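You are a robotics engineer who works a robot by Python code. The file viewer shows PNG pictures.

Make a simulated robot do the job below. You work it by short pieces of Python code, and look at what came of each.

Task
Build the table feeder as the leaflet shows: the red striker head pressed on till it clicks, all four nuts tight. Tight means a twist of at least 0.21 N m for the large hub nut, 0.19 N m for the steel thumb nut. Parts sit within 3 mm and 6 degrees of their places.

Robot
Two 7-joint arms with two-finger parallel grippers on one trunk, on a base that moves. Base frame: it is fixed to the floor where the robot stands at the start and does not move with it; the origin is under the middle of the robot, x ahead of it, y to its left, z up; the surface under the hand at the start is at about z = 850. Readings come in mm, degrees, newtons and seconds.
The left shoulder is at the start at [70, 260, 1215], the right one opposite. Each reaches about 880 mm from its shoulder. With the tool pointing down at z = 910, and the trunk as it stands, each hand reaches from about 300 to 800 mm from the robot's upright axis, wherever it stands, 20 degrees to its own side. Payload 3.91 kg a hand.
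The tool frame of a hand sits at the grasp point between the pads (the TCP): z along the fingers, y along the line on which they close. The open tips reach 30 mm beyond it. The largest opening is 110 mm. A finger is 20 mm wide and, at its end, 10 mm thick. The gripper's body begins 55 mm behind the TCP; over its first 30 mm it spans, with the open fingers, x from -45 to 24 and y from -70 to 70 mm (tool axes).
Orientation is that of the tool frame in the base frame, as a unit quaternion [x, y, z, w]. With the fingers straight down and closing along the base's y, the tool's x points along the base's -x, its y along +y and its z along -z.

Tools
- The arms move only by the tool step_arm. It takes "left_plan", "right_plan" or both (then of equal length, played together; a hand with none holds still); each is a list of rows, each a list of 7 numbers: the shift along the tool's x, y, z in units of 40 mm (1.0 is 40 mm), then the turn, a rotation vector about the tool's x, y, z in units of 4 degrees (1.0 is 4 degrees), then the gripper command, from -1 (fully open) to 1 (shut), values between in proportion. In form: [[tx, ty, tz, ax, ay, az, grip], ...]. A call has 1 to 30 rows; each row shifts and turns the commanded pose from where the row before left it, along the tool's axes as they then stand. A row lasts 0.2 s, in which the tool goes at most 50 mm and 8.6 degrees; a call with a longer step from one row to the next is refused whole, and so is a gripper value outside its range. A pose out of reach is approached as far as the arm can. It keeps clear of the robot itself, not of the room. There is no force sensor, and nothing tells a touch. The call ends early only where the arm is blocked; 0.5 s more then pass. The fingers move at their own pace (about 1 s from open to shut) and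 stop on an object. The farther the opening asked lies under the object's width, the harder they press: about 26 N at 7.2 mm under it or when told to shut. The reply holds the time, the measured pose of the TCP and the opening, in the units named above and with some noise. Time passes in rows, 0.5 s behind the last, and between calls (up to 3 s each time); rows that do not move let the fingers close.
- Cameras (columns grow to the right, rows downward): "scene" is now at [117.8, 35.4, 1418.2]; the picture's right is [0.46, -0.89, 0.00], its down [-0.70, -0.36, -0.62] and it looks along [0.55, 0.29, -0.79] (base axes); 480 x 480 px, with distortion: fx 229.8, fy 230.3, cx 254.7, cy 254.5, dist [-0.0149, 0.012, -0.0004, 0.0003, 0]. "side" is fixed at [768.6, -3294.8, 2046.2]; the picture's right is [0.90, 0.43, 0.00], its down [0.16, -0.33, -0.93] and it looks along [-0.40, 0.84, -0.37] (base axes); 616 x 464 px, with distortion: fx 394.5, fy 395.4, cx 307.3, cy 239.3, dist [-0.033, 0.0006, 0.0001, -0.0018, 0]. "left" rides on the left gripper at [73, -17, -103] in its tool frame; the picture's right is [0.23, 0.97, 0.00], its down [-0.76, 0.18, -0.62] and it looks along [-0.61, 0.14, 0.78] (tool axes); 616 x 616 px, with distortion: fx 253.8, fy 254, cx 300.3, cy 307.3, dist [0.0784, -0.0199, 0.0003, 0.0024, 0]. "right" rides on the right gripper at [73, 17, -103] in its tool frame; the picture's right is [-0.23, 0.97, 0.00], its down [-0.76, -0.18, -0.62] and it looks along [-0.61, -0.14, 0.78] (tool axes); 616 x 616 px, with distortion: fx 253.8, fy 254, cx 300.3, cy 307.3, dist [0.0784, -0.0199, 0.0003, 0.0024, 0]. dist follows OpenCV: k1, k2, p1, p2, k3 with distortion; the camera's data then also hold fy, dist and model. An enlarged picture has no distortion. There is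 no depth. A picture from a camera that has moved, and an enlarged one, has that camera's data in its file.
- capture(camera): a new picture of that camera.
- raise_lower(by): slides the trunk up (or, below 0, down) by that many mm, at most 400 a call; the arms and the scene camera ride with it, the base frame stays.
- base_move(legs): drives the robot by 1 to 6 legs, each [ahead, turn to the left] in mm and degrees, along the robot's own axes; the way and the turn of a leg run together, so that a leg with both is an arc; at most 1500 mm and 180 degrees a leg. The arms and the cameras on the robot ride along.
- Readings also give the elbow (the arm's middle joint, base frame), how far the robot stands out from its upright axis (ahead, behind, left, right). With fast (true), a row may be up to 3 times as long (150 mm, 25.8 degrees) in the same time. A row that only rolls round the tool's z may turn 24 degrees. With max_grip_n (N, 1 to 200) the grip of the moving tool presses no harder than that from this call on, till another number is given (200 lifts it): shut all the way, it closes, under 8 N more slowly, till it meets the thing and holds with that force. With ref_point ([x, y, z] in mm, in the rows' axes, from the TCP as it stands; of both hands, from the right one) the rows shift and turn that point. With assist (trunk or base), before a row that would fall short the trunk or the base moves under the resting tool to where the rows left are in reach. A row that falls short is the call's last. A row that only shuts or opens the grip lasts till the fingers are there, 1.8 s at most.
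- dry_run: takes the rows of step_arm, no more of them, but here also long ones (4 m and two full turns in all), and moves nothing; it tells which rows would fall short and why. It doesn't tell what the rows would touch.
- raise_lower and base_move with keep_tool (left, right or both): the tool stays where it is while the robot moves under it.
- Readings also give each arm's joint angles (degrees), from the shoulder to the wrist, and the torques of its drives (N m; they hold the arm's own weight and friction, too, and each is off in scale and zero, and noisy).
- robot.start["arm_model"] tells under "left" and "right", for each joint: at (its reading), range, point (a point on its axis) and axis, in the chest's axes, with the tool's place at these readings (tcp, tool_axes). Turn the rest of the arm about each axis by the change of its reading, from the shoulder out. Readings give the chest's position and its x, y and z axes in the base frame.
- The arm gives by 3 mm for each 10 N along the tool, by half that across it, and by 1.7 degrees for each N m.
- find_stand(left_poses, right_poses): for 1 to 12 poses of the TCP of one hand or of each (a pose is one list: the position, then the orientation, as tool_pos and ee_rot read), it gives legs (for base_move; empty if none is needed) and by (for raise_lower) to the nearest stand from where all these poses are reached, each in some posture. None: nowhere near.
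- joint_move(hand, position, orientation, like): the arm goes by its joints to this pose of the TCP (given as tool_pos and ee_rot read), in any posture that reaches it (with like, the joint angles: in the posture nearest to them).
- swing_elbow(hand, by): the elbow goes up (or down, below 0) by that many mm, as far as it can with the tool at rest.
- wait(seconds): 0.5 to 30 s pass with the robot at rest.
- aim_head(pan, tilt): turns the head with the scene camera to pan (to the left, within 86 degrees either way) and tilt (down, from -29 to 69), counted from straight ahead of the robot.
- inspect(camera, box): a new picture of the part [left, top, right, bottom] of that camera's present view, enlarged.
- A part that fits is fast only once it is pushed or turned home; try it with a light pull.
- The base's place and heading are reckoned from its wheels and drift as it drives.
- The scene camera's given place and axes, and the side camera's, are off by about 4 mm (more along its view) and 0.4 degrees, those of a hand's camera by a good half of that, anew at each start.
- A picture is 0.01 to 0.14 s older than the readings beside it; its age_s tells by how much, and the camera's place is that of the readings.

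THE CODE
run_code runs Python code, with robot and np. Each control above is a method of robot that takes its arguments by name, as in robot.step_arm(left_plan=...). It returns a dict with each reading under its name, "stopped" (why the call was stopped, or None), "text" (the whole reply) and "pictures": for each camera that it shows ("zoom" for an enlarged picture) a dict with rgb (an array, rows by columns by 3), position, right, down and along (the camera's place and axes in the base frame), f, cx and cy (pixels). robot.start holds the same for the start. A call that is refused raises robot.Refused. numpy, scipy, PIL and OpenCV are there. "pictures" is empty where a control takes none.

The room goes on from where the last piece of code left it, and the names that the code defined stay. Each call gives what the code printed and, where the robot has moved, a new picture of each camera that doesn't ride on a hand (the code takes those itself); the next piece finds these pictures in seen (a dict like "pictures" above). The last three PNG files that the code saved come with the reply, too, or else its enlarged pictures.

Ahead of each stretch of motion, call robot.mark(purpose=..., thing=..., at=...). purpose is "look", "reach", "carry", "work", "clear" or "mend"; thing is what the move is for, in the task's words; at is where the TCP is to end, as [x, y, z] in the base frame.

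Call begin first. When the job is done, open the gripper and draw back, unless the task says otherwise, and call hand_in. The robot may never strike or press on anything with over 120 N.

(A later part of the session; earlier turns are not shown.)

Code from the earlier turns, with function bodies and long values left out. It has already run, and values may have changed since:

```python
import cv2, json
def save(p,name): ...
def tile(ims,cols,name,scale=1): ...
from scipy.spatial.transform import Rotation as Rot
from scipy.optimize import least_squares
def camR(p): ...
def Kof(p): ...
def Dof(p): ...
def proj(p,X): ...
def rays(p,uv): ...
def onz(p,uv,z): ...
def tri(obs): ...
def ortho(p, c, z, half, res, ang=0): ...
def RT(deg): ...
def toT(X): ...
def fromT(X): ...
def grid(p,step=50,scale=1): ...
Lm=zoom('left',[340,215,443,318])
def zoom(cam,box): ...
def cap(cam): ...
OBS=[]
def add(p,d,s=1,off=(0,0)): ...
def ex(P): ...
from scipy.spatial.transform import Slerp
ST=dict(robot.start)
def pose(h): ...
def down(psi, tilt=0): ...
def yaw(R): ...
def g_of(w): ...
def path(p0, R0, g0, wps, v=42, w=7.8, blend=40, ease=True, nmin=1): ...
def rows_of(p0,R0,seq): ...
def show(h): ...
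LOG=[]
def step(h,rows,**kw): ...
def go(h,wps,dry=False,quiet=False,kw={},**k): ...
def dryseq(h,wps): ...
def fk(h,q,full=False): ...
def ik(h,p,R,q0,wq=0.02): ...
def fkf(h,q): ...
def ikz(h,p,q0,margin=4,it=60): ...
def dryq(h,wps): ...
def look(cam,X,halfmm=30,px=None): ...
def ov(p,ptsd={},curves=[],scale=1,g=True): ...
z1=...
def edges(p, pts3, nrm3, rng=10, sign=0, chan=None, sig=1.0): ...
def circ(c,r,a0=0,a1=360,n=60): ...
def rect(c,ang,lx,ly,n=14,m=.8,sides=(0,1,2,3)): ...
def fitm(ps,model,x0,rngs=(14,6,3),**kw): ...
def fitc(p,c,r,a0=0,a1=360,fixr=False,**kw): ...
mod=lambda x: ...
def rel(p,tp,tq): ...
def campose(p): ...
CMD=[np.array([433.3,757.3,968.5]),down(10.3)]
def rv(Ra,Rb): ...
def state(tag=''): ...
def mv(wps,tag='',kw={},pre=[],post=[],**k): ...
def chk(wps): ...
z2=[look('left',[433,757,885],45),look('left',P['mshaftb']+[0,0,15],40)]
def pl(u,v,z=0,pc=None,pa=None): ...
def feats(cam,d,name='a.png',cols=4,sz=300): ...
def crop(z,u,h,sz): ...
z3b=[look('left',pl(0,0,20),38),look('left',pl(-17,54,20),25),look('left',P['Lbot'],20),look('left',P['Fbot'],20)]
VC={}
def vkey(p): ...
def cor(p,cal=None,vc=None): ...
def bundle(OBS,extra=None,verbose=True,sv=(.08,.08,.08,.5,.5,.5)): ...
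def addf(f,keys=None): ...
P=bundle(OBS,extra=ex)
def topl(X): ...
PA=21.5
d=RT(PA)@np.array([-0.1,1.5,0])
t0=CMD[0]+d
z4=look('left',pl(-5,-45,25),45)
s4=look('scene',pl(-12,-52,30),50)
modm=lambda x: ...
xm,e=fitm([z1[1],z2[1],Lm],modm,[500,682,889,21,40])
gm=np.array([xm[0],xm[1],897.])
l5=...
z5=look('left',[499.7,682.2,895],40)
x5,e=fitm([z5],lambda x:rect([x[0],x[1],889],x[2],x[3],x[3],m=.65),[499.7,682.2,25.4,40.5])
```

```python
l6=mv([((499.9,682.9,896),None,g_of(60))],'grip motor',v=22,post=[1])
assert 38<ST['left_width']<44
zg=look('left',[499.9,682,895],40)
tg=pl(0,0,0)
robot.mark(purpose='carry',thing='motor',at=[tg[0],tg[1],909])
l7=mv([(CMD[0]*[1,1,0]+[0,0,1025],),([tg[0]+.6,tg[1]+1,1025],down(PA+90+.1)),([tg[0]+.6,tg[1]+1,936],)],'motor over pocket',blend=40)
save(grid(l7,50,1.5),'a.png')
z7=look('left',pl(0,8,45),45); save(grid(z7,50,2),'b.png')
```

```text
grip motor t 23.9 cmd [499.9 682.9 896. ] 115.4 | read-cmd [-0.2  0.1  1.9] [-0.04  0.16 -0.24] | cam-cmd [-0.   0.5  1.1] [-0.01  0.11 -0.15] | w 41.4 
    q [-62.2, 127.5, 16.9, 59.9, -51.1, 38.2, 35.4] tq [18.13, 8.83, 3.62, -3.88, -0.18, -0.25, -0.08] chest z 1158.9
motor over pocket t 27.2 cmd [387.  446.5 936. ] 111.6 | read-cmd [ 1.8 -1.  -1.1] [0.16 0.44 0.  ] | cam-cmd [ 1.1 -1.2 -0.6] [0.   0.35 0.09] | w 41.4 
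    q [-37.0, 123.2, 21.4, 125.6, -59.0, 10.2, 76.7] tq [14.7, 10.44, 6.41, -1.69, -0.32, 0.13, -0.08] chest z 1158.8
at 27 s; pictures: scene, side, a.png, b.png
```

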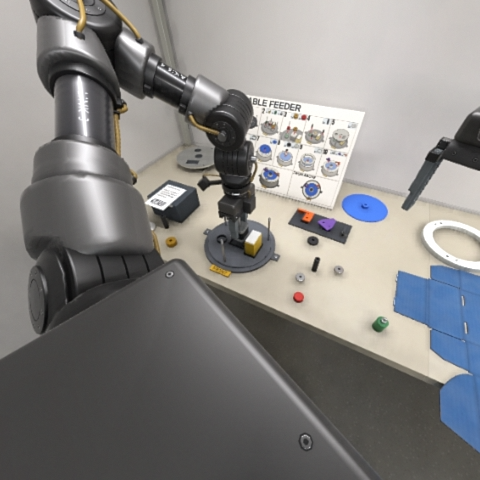

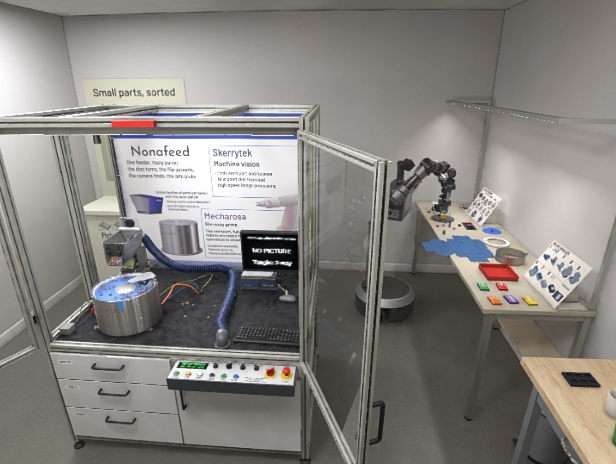

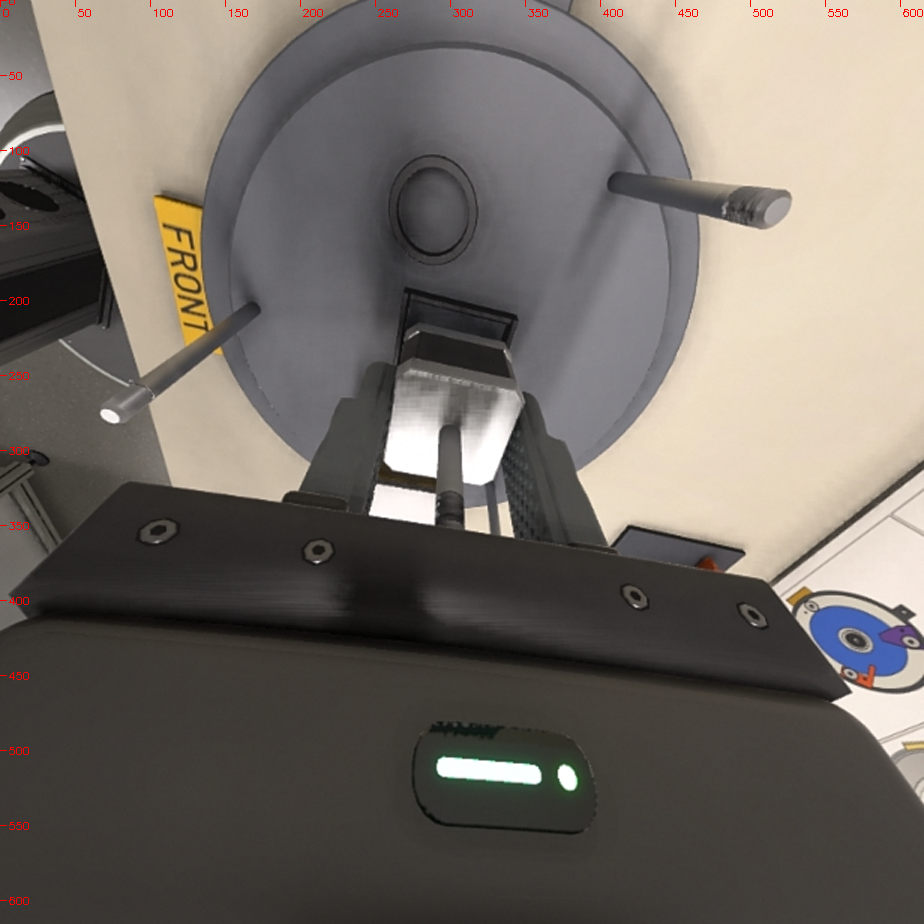

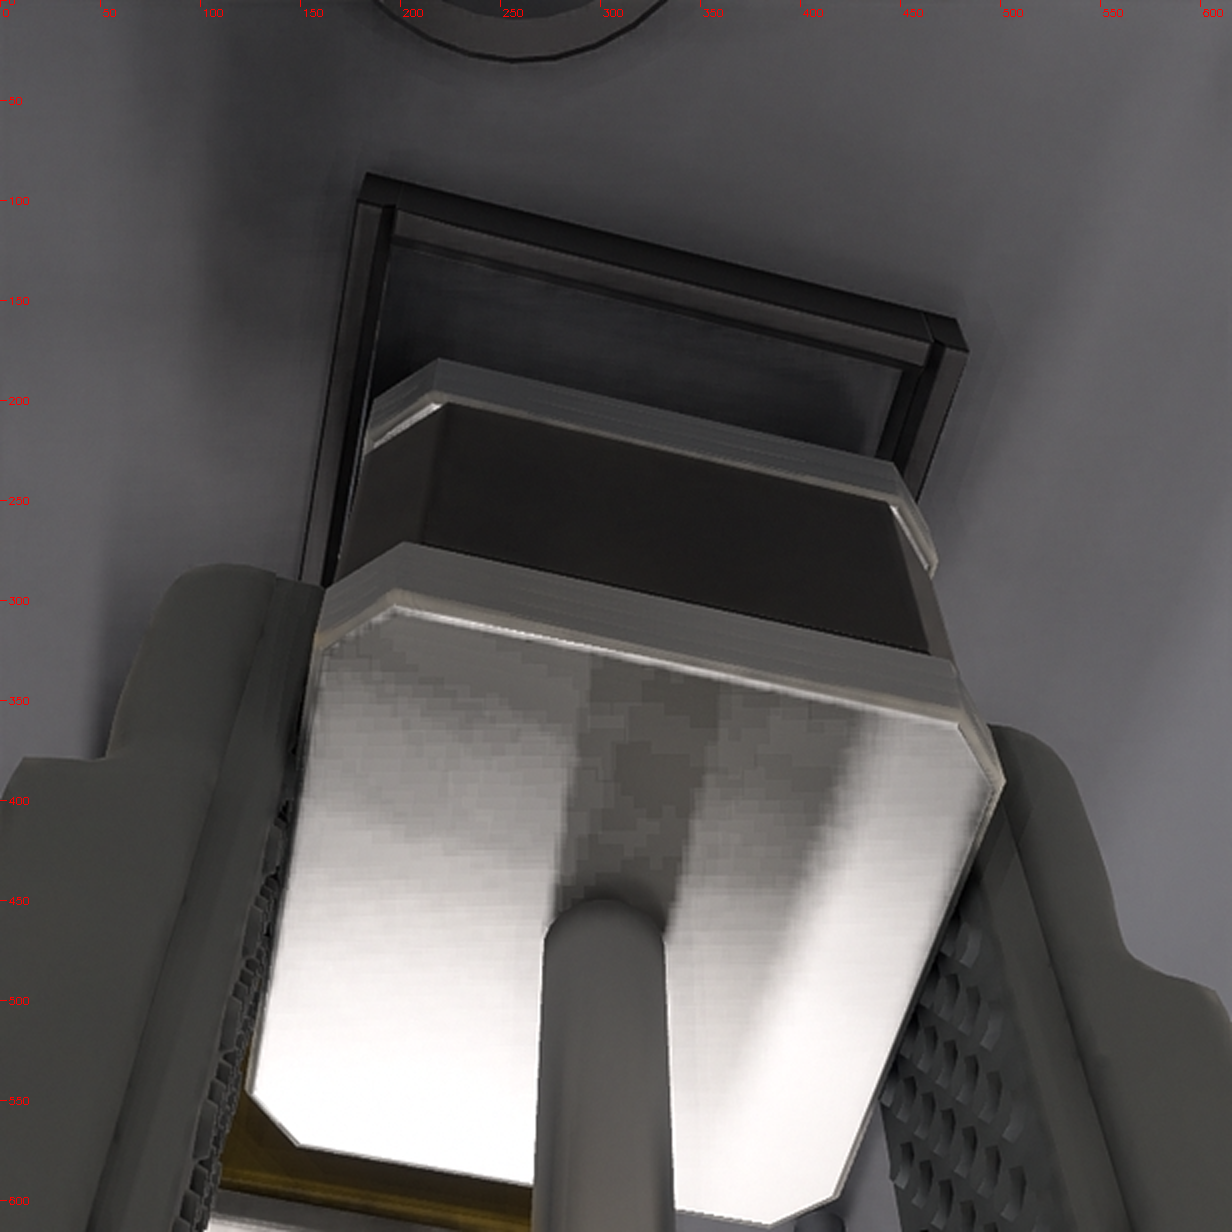

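```python
f7=feats('left',dict(Ltip=(P['Ltip'],2.0),Ftip=(P['Ftip'],2.0)))
zr=look('left',pl(-17,54,20),25)
addf(f7)
add(z7,dict(sqFL=[357,202],sqBL=[969,351]),2)
P=bundle(OBS,extra=ex)
PC=(P['Ftip']+P['Rtip']+P['Ltip'])/3; print(PC,[np.linalg.norm(P[k]-PC) for k in ['Ftip','Rtip','Ltip']],[np.degrees(np.arctan2(*(P[k]-PC)[1::-1])) for k in ['Ftip','Rtip','Ltip']]); PC[2]-=100
pc=cor(z7)
print('pocket',np.round(topl(onz(pc,np.array([[357,202],[969,351]])/2,PC[2]+20.2)),2).tolist())
for zb in [37,38,39,40]:
    print(zb,'bottom',np.round(topl(onz(pc,np.array([[439,358],[897,463]])/2,PC[2]+zb)),2).tolist(),'top',np.round(topl(onz(pc,np.array([[395,608],[958,723],[298,1143],[770,1224],[253,1093],[835,1196],[322,652],[1000,785]])/2,PC[2]+zb+39)),1)[:,:2].tolist())
for zz,pp in [(19,zr),(19,z3b[1])]:
    c,rr,e=fitc(pp,pl(-17,54,zz),16); print('ring',topl(c),rr,e)
    c,rr,e=fitc(pp,pl(-17,54,zz),13,rngs=(8,4,3)); print('ring in',topl(c),rr,e)
save(ov(zr,{},[circ(c,rr)[0]],1.5),'b.png')
```

```text
Ltip [399.14 530.3  950.74] d [-0.02 -0.17] r 1.96 (0.24, 49)
Ftip [306.99 414.45 950.74] d [0.45 0.49] r 1.97 (0.13, 60)
{'scene': array([-0.16,  0.03, -0.11, -2.58, -1.83, -0.26]), 'left': array([-0.08, -0.05, -0.06, -0.05, -1.57,  4.33])}
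[('scene', 'red', array([0.1, 3. ]))]
['left', 331.3, 500.9, 1239.0] [ 0.06 -0.02  0.04  0.03  0.01  0.13]
['left', 345.9, 506.8, 1038.7] [ 0.03  0.04 -0.01 -0.15  0.01  0.25]
['left', 455.6, 433.6, 1057.7] [-0.01 -0.06  0.04 -0.07 -0.05 -0.53]
['left', 502.2, 787.2, 1073.2] [ 0.03  0.06 -0.08  0.12 -0.07 -0.08]
['right', 381.3, 70.3, 1338.7] [-0.04  0.01 -0.02  0.03 -0.02  0.12]
['scene', 117.8, 35.4, 1418.2] [ 0.01 -0.01 -0.01  0.    0.11  0.05]
[386.518 445.466 950.589] [np.float64(85.91278447800077), np.float64(85.93005594626918), np.float64(85.96213349201054)] [np.float64(-158.50320201058153), np.float64(-38.534551543758056), np.float64(81.49109093398425)]
pocket [[-24.39, 24.28, 20.2], [24.49, 24.42, 20.2]]
37 bottom [[-16.11, 19.95, 37.0], [18.03, 20.21, 37.0]] top [[-15.7, 19.0], [17.6, 19.5], [-15.6, -21.4], [17.9, -21.0], [-19.2, -17.7], [21.5, -17.4], [-19.4, 15.3], [21.5, 16.1]]
38 bottom [[-16.1, 20.29, 38.0], [17.8, 20.55, 38.0]] top [[-15.7, 19.4], [17.3, 20.0], [-15.6, -20.5], [17.6, -20.1], [-19.1, -16.9], [21.2, -16.6], [-19.3, 15.8], [21.1, 16.7]]
39 bottom [[-16.1, 20.63, 39.0], [17.57, 20.89, 39.0]] top [[-15.7, 19.9], [17.0, 20.4], [-15.6, -19.7], [17.3, -19.3], [-19.1, -16.1], [20.9, -15.8], [-19.3, 16.3], [20.8, 17.2]]
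40 bottom [[-16.09, 20.98, 40.0], [17.35, 21.23, 40.0]] top [[-15.7, 20.4], [16.7, 20.9], [-15.6, -18.8], [16.9, -18.4], [-19.1, -15.3], [20.5, -14.9], [-19.2, 16.9], [20.5, 17.7]]
ring [-17.015  53.939  19.   ] 15.283291376104906 (0.76, 41)
ring in [-17.186  54.028  19.   ] 13.333064942379247 (0.92, 19)
ring [-16.752  54.305  19.   ] 15.264396727220761 (0.84, 31)
ring in [-16.953  54.413  19.   ] 13.389625057067615 (0.87, 29)
at 27 s; pictures: a.png, b.png
```

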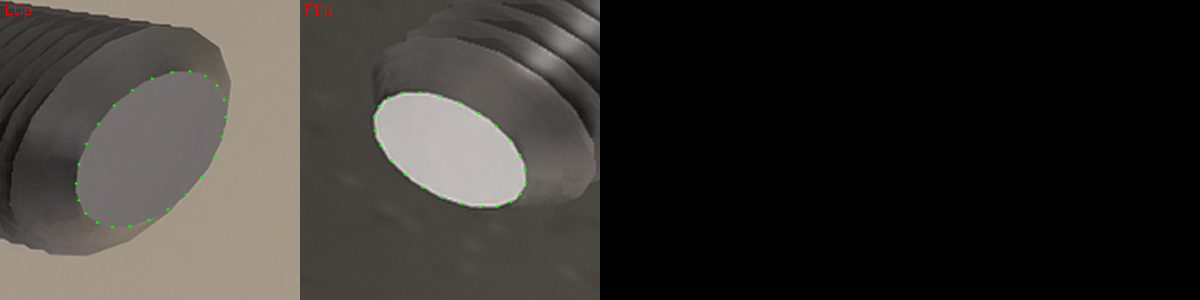

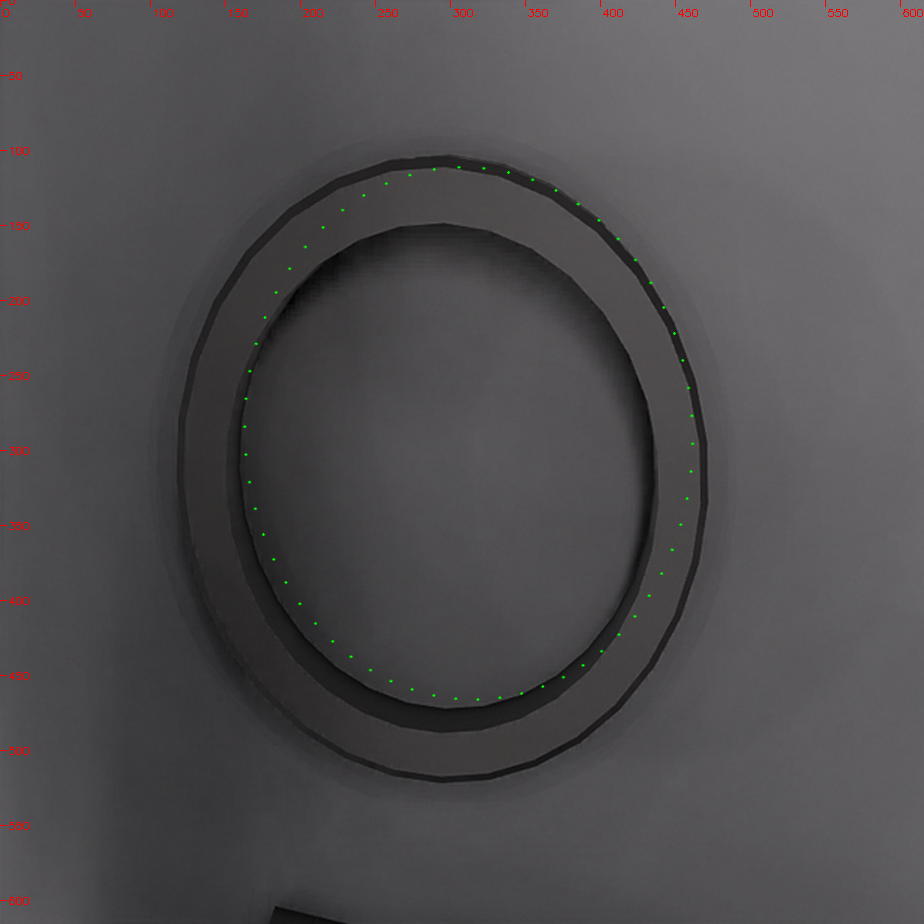

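```python
for zz in [19,20]:
    q=topl(onz(cor(zr),np.array([[226,470],[657,490],[440,223],[445,733],[185,470],[700,490],[440,167],[445,776]])/1.5,PC[2]+zz)); print(zz,np.round(q[:,:2],1).tolist())
d=RT(PA)@np.array([-0.95,0.7,0]); t0=CMD[0]+d
l8=mv([(t0+[0,0,-11],down(yaw(CMD[1])-0.5)),(t0+[0,0,-25.3],)],'motor in',v=8,blend=3)
z8=look('left',pl(0,8,30),45); 
s8=look('scene',pl(0,0,30),55); tile([grid(z8),grid(s8,50,1.28)],2,'b.png')
```

```text
19 [[-30.9, 50.0], [-5.4, 55.0], [-20.8, 64.6], [-15.2, 39.1], [-33.3, 49.4], [-2.9, 55.6], [-21.3, 67.1], [-14.7, 36.6]]
20 [[-30.8, 50.1], [-5.5, 55.1], [-20.8, 64.7], [-15.2, 39.3], [-33.2, 49.5], [-3.0, 55.7], [-21.3, 67.1], [-14.7, 36.8]]
motor in t 28.4 cmd [385.9 446.8 910.7] 111.1 | read-cmd [1.9 0.6 0.2] [-0.06  0.32  0.09] | cam-cmd [0.2 1.3 2.5] [-0.11  0.23  0.11] | w 41.4 
    q [-40.7, 122.6, 20.9, 125.1, -56.7, 6.9, 75.6] tq [14.11, 9.89, 5.17, -0.56, -0.64, -0.1, -0.14] chest z 1158.8
at 28 s; pictures: scene, side, b.png
```

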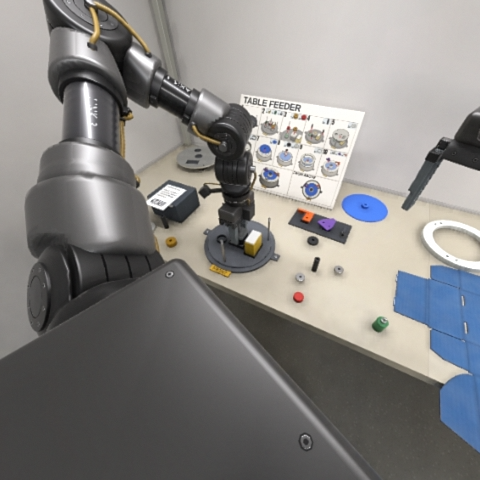

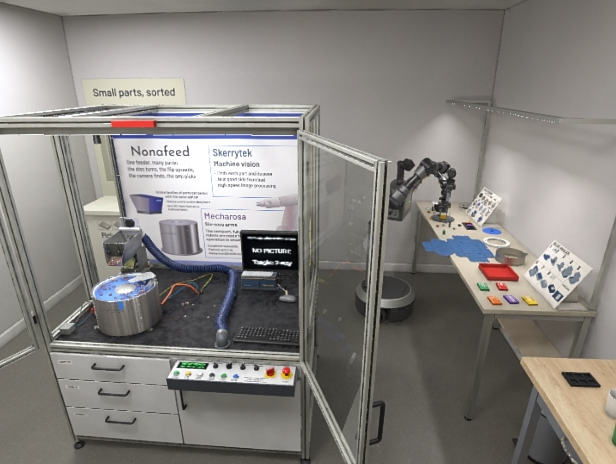

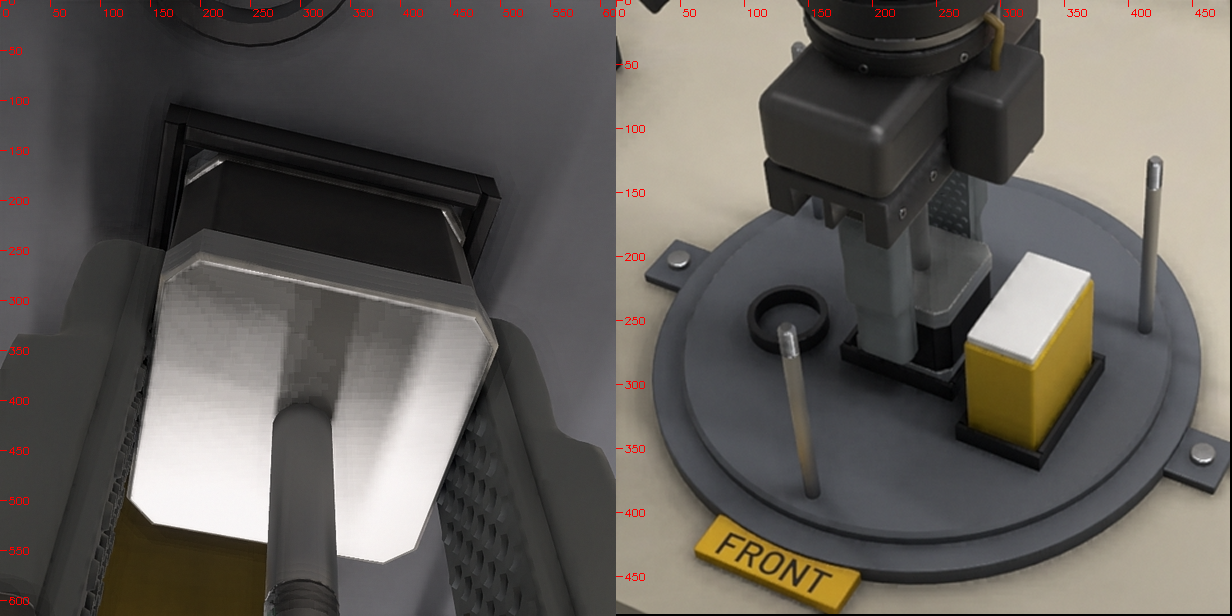

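```python
for zt in [51,52,53,54]:
    q=topl(onz(cor(z8),np.array([[200,262],[474,317],[153,523],[385,562],[131,497],[416,549],[163,287],[495,346]]),PC[2]+zt)); print(zt,np.round(q[:,:2],1).tolist())
```

```text
51 [[-16.2, 21.1], [17.7, 21.5], [-16.4, -20.1], [18.0, -19.9], [-20.0, -16.1], [21.7, -16.4], [-20.1, 16.9], [21.6, 18.2]]
52 [[-16.2, 21.6], [17.4, 21.9], [-16.4, -19.3], [17.7, -19.0], [-20.0, -15.3], [21.4, -15.6], [-20.0, 17.4], [21.2, 18.7]]
53 [[-16.2, 22.1], [17.1, 22.4], [-16.4, -18.4], [17.4, -18.2], [-19.9, -14.5], [21.1, -14.8], [-20.0, 18.0], [20.9, 19.2]]
54 [[-16.2, 22.6], [16.8, 22.9], [-16.4, -17.6], [17.1, -17.3], [-19.9, -13.6], [20.7, -14.0], [-19.9, 18.5], [20.6, 19.7]]
at 28 s; pictures: none, as the robot has not moved
```

```python
robot.mark(purpose='clear',thing='motor',at=[386,446,1015])
l9=mv([(CMD[0]+[0,0,105],None,g_of(58))],'up',pre=[g_of(56)],v=36)
f9=feats('left',dict(Ltip=(P['Ltip'],2.0),Ftip=(P['Ftip'],2.0),Rtip=(P['Rtip'],2.0),mtip2=(pl(0.6,1,97),2.9),gold=(P['gold'],4.3),sp1=(P['sp1'],3.36),cone=(P['cone'],4.3)),name='b.png')
save(grid(l9,50,1.5),'a.png')
```

```text
up t 30.3 cmd [ 385.9  446.8 1015.7] 111.1 | read-cmd [-0.3 -0.5  2.3] [ 0.09 -0.06  0.25] | cam-cmd [-0.3 -2.1  0.8] [0.22 0.   0.13] | w 57.8 
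    q [-24.0, 124.5, 22.6, 125.8, -66.3, 21.5, 75.7] tq [11.24, 12.57, 5.89, -2.79, -0.03, 0.13, -0.01] chest z 1161.5
Ltip [398.78 529.84 950.61] d [-0.46 -0.64] r 2.13 (0.52, 25)
Ftip [306.74 413.38 950.58] d [ 0.16 -0.6 ] r 2.06 (0.21, 42)
Rtip [452.75 391.82 950.58] d [-0.99 -0.11] r 1.96 (0.1, 56)
mtip2 [386.46 447.42 947.59] d [-0.25  0.8 ] r 3.64 (0.77, 28)
numpy/_core/fromnumeric.py:3860: RuntimeWarning: Mean of empty slice.
  return _methods._mean(a, axis=axis, dtype=dtype,
numpy/_core/_methods.py:144: RuntimeWarning: invalid value encountered in scalar divide
  ret = ret.dtype.type(ret / rcount)
gold [233.46 588.84 864.04] d [0. 0.] r 4.30 (nan, 0)
sp1 [257.22 664.5  899.13] d [0. 0.] r 3.36 (nan, 0)
cone [206.37 702.32 862.25] d [0. 0.] r 4.30 (nan, 0)
at 30 s; pictures: scene, side, b.png, a.png
```

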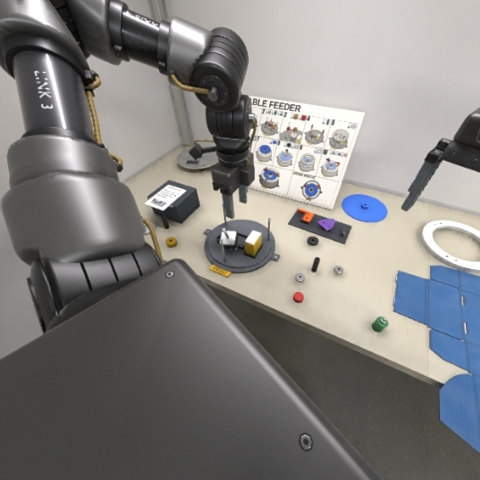

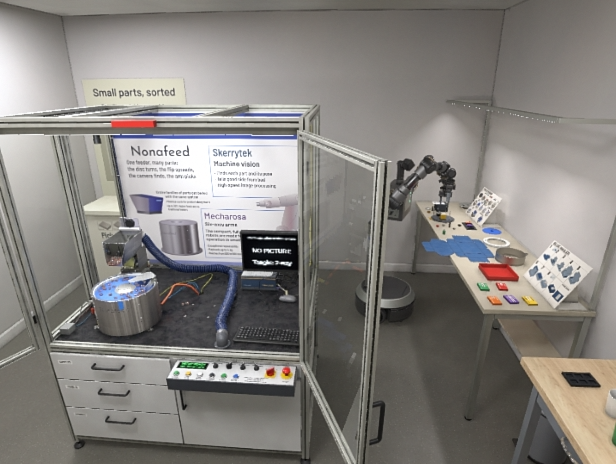

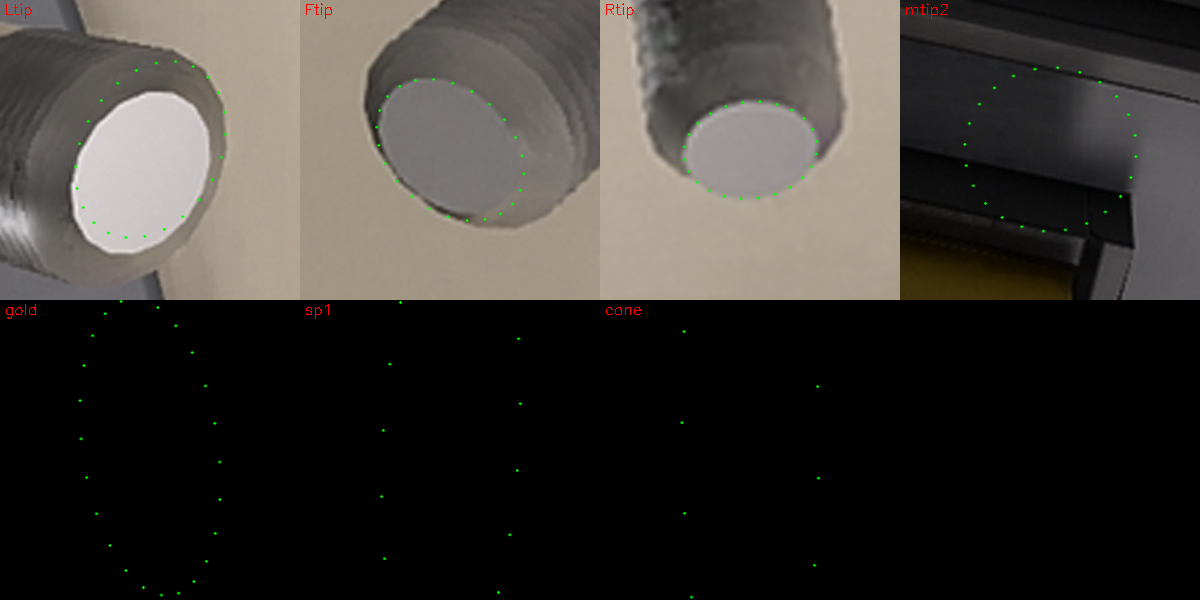

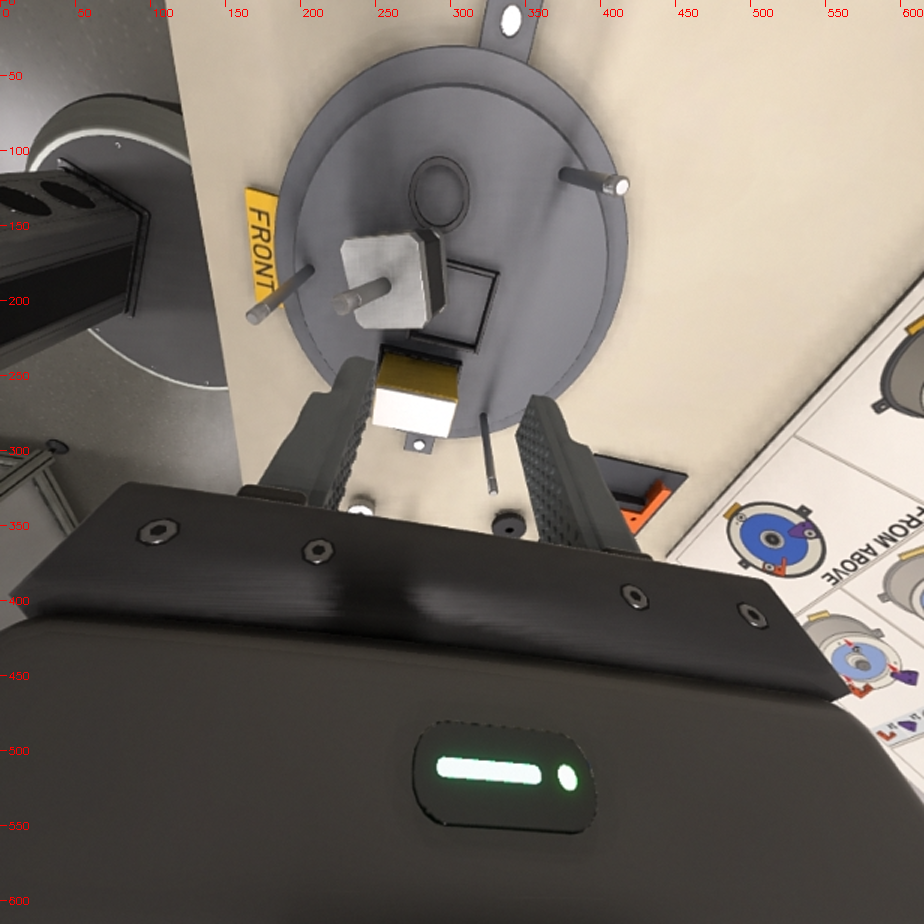

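```python
zm=look('left',pl(-25,15,55),50); sm=look('scene',pl(-15,10,45),55); dm=look('side',pl(-15,10,45),55)
save(grid(zm,50,2),'a.png'); save(grid(sm,50,2),'b.png'); save(grid(crop(dm,proj(cor(dm),pl(-15,10,45))[0],80,640),50,1),'c.png')
print([(l['time_s'],l['left_width']) for l in LOG])
```

```text
[(9.8, 61.7), (11.9, 27.4), (15.6, 27.4), (17.0, 27.4), (21.4, 70.0), (23.9, 41.4), (27.2, 41.4), (28.4, 41.4), (30.3, 57.8)]
at 30 s; pictures: a.png, b.png, c.png
```

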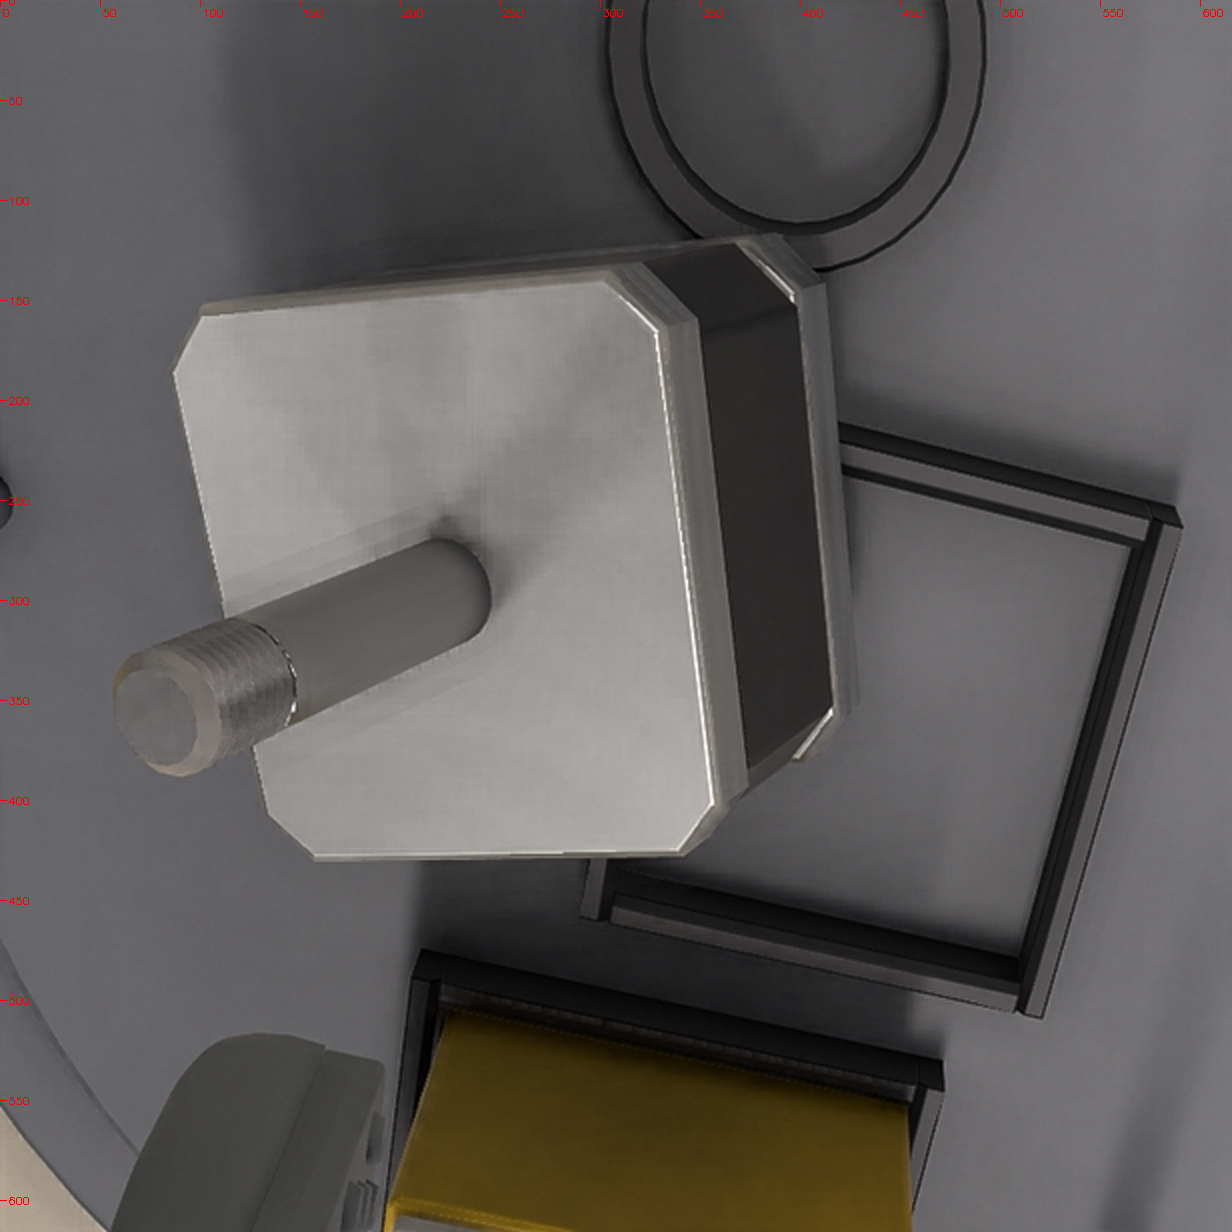

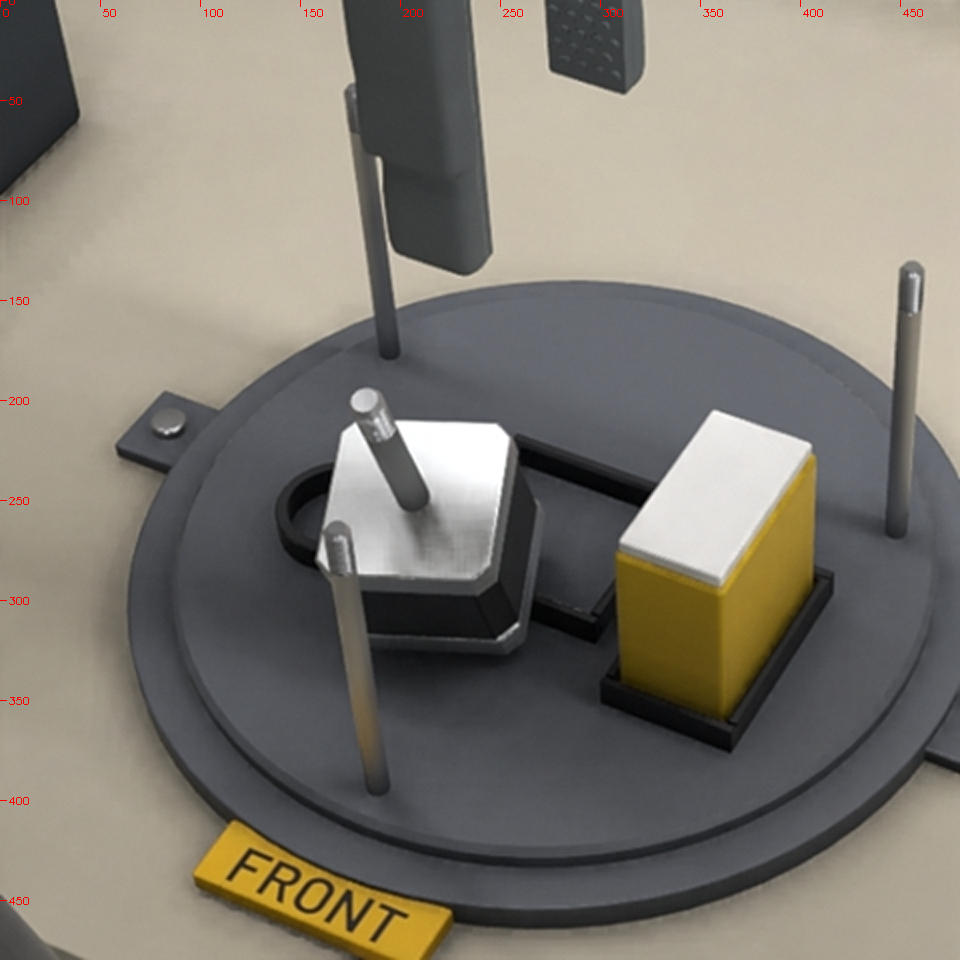

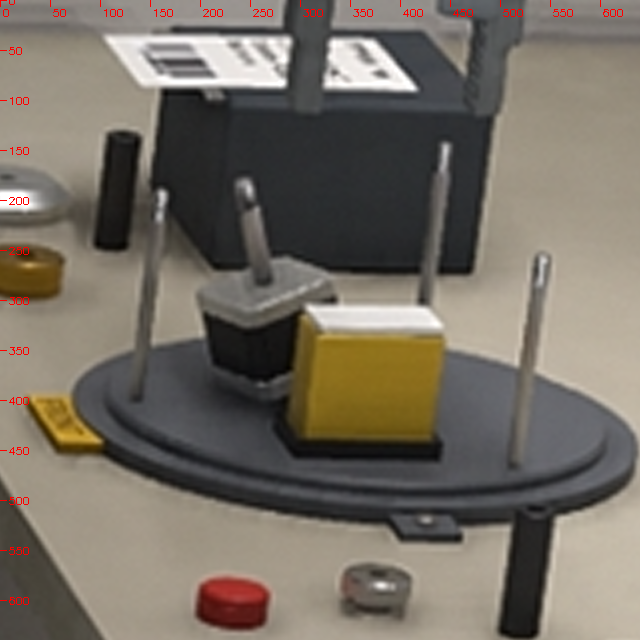

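```python
addf(f9,['Rtip'])
OBS.append((f9['Ltip'][0],'Ltip',proj(cor(f9['Ltip'][0]),f9['Ltip'][2])[0]+np.array([140.5-150,172-150])*( (lambda z,X:2*2.2*2*np.linalg.norm(proj(cor(z),X+cor(z)['right'])-proj(cor(z),X)))(f9['Ltip'][0],P['Ltip'])/300)))
add(zm,dict(sqBL=[1183,527],sqBR=[1044,1017],sqFR=[579,918],rectFL=[411,978],rectBL=[944,1090]),2)
add(sm,dict(Ltip=[351,89],Rtip=[912,267],Ftip=[337,527],Fbot=[377,788],Rbot=[896,531],Lbot=[389,353],Lscrew=[168,420],rectFL=[601,679],rectFR=[729,730],rectBR=[833,574]),2)
P=bundle(OBS,extra=ex)
PC=(P['Ftip']+P['Rtip']+P['Ltip'])/3; print(PC); PC[2]-=100
a,b=16.7,20.3
Ml=np.array([[-a,b,0],[a,b,0],[b,a,0],[b,-a,0],[a,-b,0],[-a,-b,0],[-b,-a,0],[-b,a,0],[0,0,45]]); Ul=np.array([[204,317],[607,280],[657,330],[714,803],[680,851],[315,855],[269,812],[174,373],[155,716]])/2-.25
Ms=np.array([[b,-a,0],[a,-b,0],[-a,-b,0],[-b,-a,0],[a,b,0],[-a,b,0],[0,0,45]]); Us=np.array([[497,424],[512,441],[493,562],[478,577],[342,432],[317,555],[365,402]])/2-.25
def f(x):
    R=Rot.from_rotvec(x[3:]); return np.r_[(proj(cor(zm),x[:3]+R.apply(Ml))-Ul).ravel(),(proj(cor(sm),x[:3]+R.apply(Ms))-Us).ravel()]
s=least_squares(f,np.r_[pl(-35,13,57),0,0,np.radians(40)]); print(np.round(s.fun,1))
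Mp=s.x[:3]; MRo=Rot.from_rotvec(s.x[3:]); print(topl(Mp),np.round(RT(PA).T@MRo.as_matrix(),3))
Rg=MRo*Rot.from_rotvec([np.pi,0,0]); tcp=Mp+MRo.apply([0,0,11]); print(tcp,yaw(Rg))
for nm,pt in dict(stud=P['Ftip'],y1=pl(-37,-38,66),y2=pl(13,-38,66),y3=pl(-20,-38,66),Lst=P['Ltip'],Rst=P['Rtip']).items(): print(nm,np.round(Rg.inv().apply(pt-tcp),1))
chk([(tcp+MRo.apply([0,0,75]),Rg),(tcp,Rg),(tcp+[0,0,30],Rg),(pl(0,0,95),down(111.5))])
```

```text
{'scene': array([-0.19,  0.03, -0.13, -2.6 , -1.56, -0.13]), 'left': array([-0.04, -0.08, -0.06, -0.07, -1.61,  4.09])}
[('scene', 'red', array([0.1, 2.9]))]
['left', 331.3, 500.9, 1239.0] [ 0.04  0.01  0.03  0.14 -0.19 -0.05]
['left', 343.3, 506.1, 1119.7] [-0.04 -0.11  0.05  0.01  0.76  0.73]
['left', 345.9, 506.8, 1038.7] [ 0.06  0.06 -0.02 -0.11 -0.3   0.1 ]
['left', 455.6, 433.6, 1057.7] [ 0.01 -0.07  0.03 -0.18 -0.12 -0.67]
['left', 502.2, 787.2, 1073.2] [ 0.05  0.08 -0.09  0.08 -0.08 -0.26]
['right', 381.3, 70.3, 1338.7] [-0.04  0.01 -0.02  0.04 -0.02  0.12]
['scene', 102.2, 57.9, 1366.4] [ 0.03  0.   -0.02 -0.06  0.02 -0.03]
['scene', 117.8, 35.4, 1418.2] [-0.01 -0.    0.02  0.05  0.06  0.07]
[386.541 445.336 950.668]
[ 0.3 -0.4 -0.8 -0.3  0.5  0.9  0.2  0.3 -0.6 -0.5  0.7  0.9  0.5  1.1  0.6 -0.2  0.3  0.6 -0.5  0.1 -1.7 -1.5 -2.5  1.6 -3.8  0.9 -0.   0.6  0.5  2.  -0.6
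 -1.1]
[-37.44   14.241  58.142] [[ 0.902 -0.309 -0.301]
 [ 0.325  0.946  0.002]
 [ 0.284 -0.099  0.954]]
[343.401 443.671 919.301] 41.286325240059746
stud [-36.5   2.7 -43.5]
y1 [-14.3  50.3   3.7]
y2 [30.8 65.8 18.8]
y3 [ 1.  55.6  8.9]
Lst [104.  -27.9  -4.9]
Rst [ 55.6 112.8  -4.6]
left hand would fall short: row 1, 2, 3 (row 1: joint 2, 4 at its end (1 is at the shoulder); short by 19.0 mm and 19.0 degrees; another posture of the arm reaches the last pose; with assist the robot looks for a place from which the rows are in reach)
at 30 s; pictures: scene, side
```

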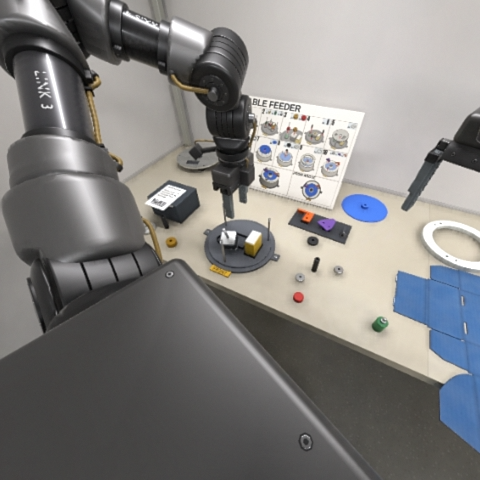

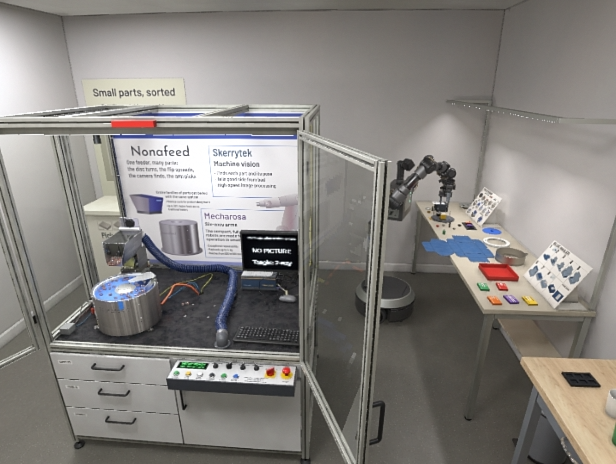

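```python
def resync(tag='resync'):
    p=cap('left'); pc,Rc=campose(p); pr,Rr=pose('left')
    CMD[0]=(pc-[0,0,.8]+pr)/2-[0,0,.5]; CMD[1]=Slerp([0,1],Rot.concatenate([Rc,Rr]))(.5)
    print('robot',ST['robot x, y, heading'],'T',np.round(toT(ST['robot x, y, heading'][:2]+[0])[:2]),'stop',ST['stopped'])
    return state(tag)
robot.mark(purpose='mend',thing='motor',at=[386,446,1016])
r=robot.base_move(legs=[[-245,-52.4]],keep_tool='left'); ST.update(r); print(r['text'])
l10=resync()
save(grid(l10,50,1.5),'a.png')
```

```text
time_s: 39.0
left_tool_pos: [392.7, 438.8, 1016.7]
left_ee_rot: [0.574, 0.819, -0.002, 0.0]
left_width: 57.8
left_joint angles: [51.2, 133.1, -64.5, 111.1, -75.8, 22.0, 60.1]
left_joint torques: [-4.19, 12.35, 6.59, -2.13, -0.12, 0.04, -0.12]
left_elbow: [169.6, 525.1, 1315.7]
right_tool_pos: [100.4, -224.4, 1181.3]
right_ee_rot: [0.45, 0.893, 0.0, -0.001]
right_width: 109.8
right_joint angles: [145.3, -10.3, -117.3, 83.2, -56.1, 58.3, -171.9]
right_joint torques: [17.89, 10.43, 4.47, -6.21, -0.11, -0.04, 0.06]
right_elbow: [-170.2, -224.5, 1451.8]
trunk travel left (down, up): [-671.0, 269.0]
robot x, y, heading: [-212.4, 108.1, -53.2]
stands out: [500.0, 284.0, 745.0, 326.0]
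chest position: [-212.2, 106.2, 1160.4]
chest axes: [[0.5957, -0.8032, 0.0002], [0.8032, 0.5957, -0.0003], [0.0002, 0.0004, 1.0]]
head pan, tilt: [48.0, 50.0]
robot [-212.4, 108.1, -53.2] T [-158.  179.] stop None
resync t 39.0 cmd [ 392.1  438.7 1016.3] 110.0 | read-cmd [0.6 0.1 0.4] [-0.02  0.   -0.03] | cam-cmd [-0.6 -0.1  1.4] [ 0.02 -0.    0.03] | w 57.8 
    q [51.2, 133.1, -64.5, 111.1, -75.8, 22.0, 60.1] tq [-4.19, 12.35, 6.59, -2.13, -0.12, 0.04, -0.12] chest z 1160.4
at 39 s; pictures: scene, side, a.png
```

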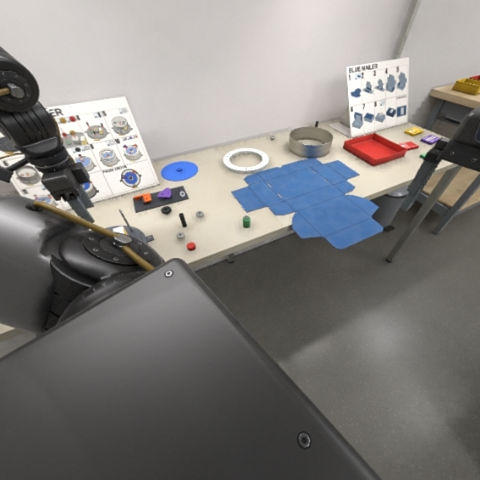

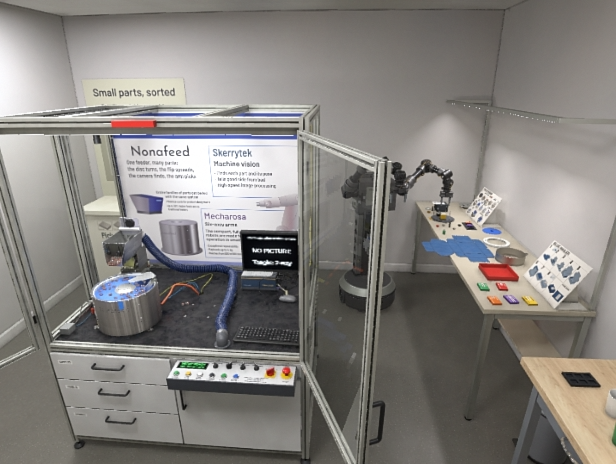

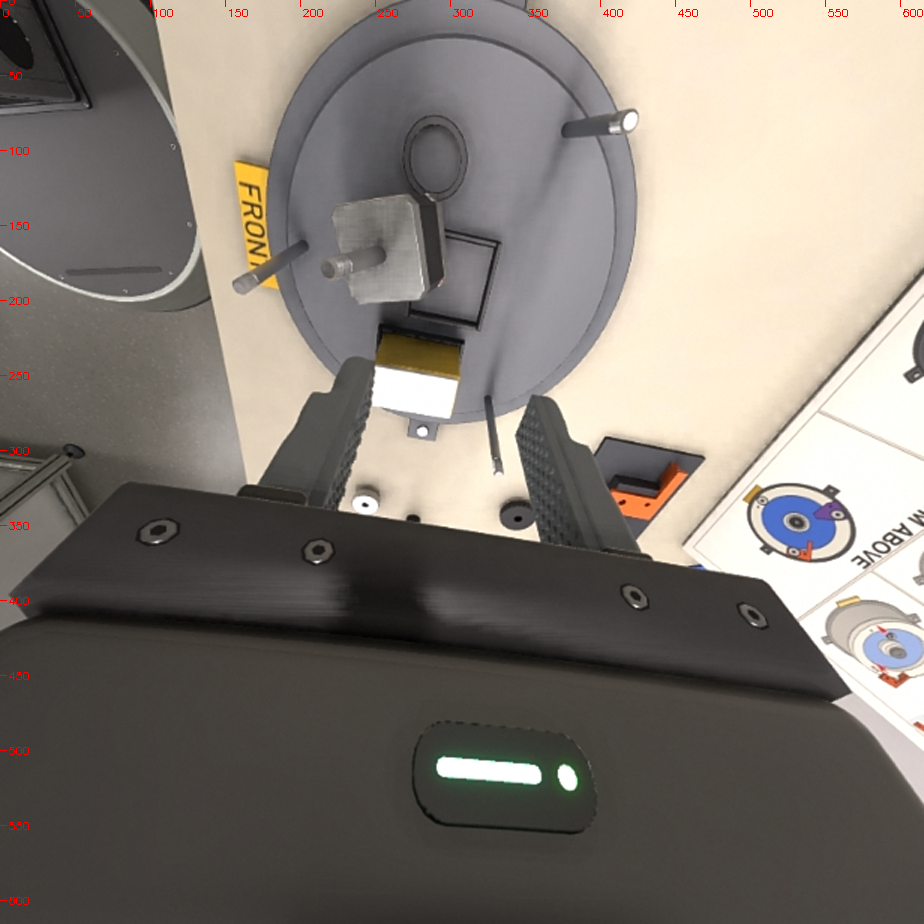

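```python
P0={k:v.copy() for k,v in P.items()}; PC0=PC.copy(); PA0=21.5
for k,(u,v) in dict(Ftip=(-86,0),Ltip=(43,74.48),Rtip=(43,-74.48)).items(): P0[k]=pl(u,v,100,PC0,PA0)
EP=np.zeros(3)  # dx,dy,dtheta about the plate's centre
def ep(X,e=None):
    e=EP if e is None else e
    return (np.array(X,float)-PC0)@RT(e[2]).T+PC0+[e[0],e[1],0]
def unep(X): return (np.array(X,float)-PC0-[EP[0],EP[1],0])@RT(EP[2])+PC0
def setep(e):
    global P,PC,PA
    EP[:]=e; P={k:ep(v) for k,v in P0.items()}; PC=ep(PC0); PA=PA0+EP[2]
def register(obs,free=True,upd=True):
    # obs: (picture, point in epoch-0 frame, uv); solves plate pose (if free) and this view's small correction
    key=vkey(obs[0][0])
    def f(x):
        vc={key:x[3:]}; r=[(proj(cor(p,None,vc),ep(X,x[:3]))[0]-uv)*min(1,1600/p['f'])/.8 for p,X,uv in obs]
        return np.r_[np.concatenate(r),x[3:]/[.08,.08,.08,.5,.5,.7],(x[:3]-EP)/([50,50,5] if free else [.05,.05,.01])]
    s=least_squares(f,np.r_[EP,np.zeros(6)],loss='soft_l1',f_scale=2); VC[key]=s.x[3:]
    if upd: setep(s.x[:3])
    print('EP',np.round(s.x[:3],2),'view',np.round(s.x[3:],2),'res',np.round(np.linalg.norm(s.fun[:2*len(obs)].reshape(-1,2),axis=1)*.8,1))
    return s.x
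def feats(cam,d,name='a.png',cols=4,sz=300,rg=1.0,z=None):
    out={};ims=[]
    for k,v in d.items():
        X,r=np.array(v[0],float),v[1]; kw=v[2] if len(v)>2 else {}
        zz=look(cam,X,r*2.5); pc=cor(zz); s=np.linalg.norm(proj(pc,X+pc['right'])-proj(pc,X))
        try:
            c,rr,e=fitc(zz,X,r,rngs=(max(3,min(rg,.6*r)*s),max(3,.25*s),2.5),**kw); out[k]=(zz,proj(pc,c)[0],c,rr)
            print(k,np.round(c,2),'d',np.round(c-X,2)[:2],'r %.2f'%rr,e)
        except Exception as ex_: print(k,'fail',ex_); c,rr=X,r
        u=proj(pc,c)[0]; h=max(2.2*r*s,30)
        im=ov(crop(zz,u,h,sz),{},[circ(c,rr,n=24)[0]],g=False); cv2.putText(im,k,(4,14),0,.5,(255,0,0),1); ims.append(im)
    if name: tile(ims,cols,name)
    return out
def regf(f,keys=None,**k): return register([(v[0],P0[n],v[1]) for n,v in f.items() if keys is None or n in keys],**k)
def regc(p,d,s=1,**k): return register([(p,P0[n],(np.array(uv,float)+.5)/s-.5) for n,uv in d.items()],**k)
regc(l10,dict(Ltip=(630,121),Ftip=(240,286),Rtip=(499,472),Rscrew=(422,432),nut1=(365,505),hub=(516,517)),1.5)
f10=feats('left',dict(Ltip=(P['Ltip'],2.0),Ftip=(P['Ftip'],2.0),Rtip=(P['Rtip'],2.0),nut1=(P['nut1'],3.36),hub=(P['hub'],4.3)),rg=.7)
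zm2=look('left',pl(-25,15,55),50); save(grid(zm2,50,2),'b.png')
```

```text
EP [-2.79  4.81  0.39] view [ 0.01 -0.02 -0.    0.   -0.    0.5 ] res [0.1 0.3 0.8 0.7 0.7 1.2]
Ltip [395.98 535.3  950.67] d [0.1  0.01] r 1.99 (0.22, 60)
Ftip [303.79 417.04 950.67] d [-0.16 -1.04] r 2.02 (0.31, 50)
Rtip [452.23 396.38 950.67] d [ 0.81 -0.69] r 1.98 (0.07, 37)
nut1 [423.63 243.18 863.26] d [ 0.91 -1.42] r 3.32 (0.02, 60)
hub [555.14 306.92 863.38] d [ 1.46 -0.49] r 4.32 (0.01, 60)
at 39 s; pictures: a.png, b.png
```

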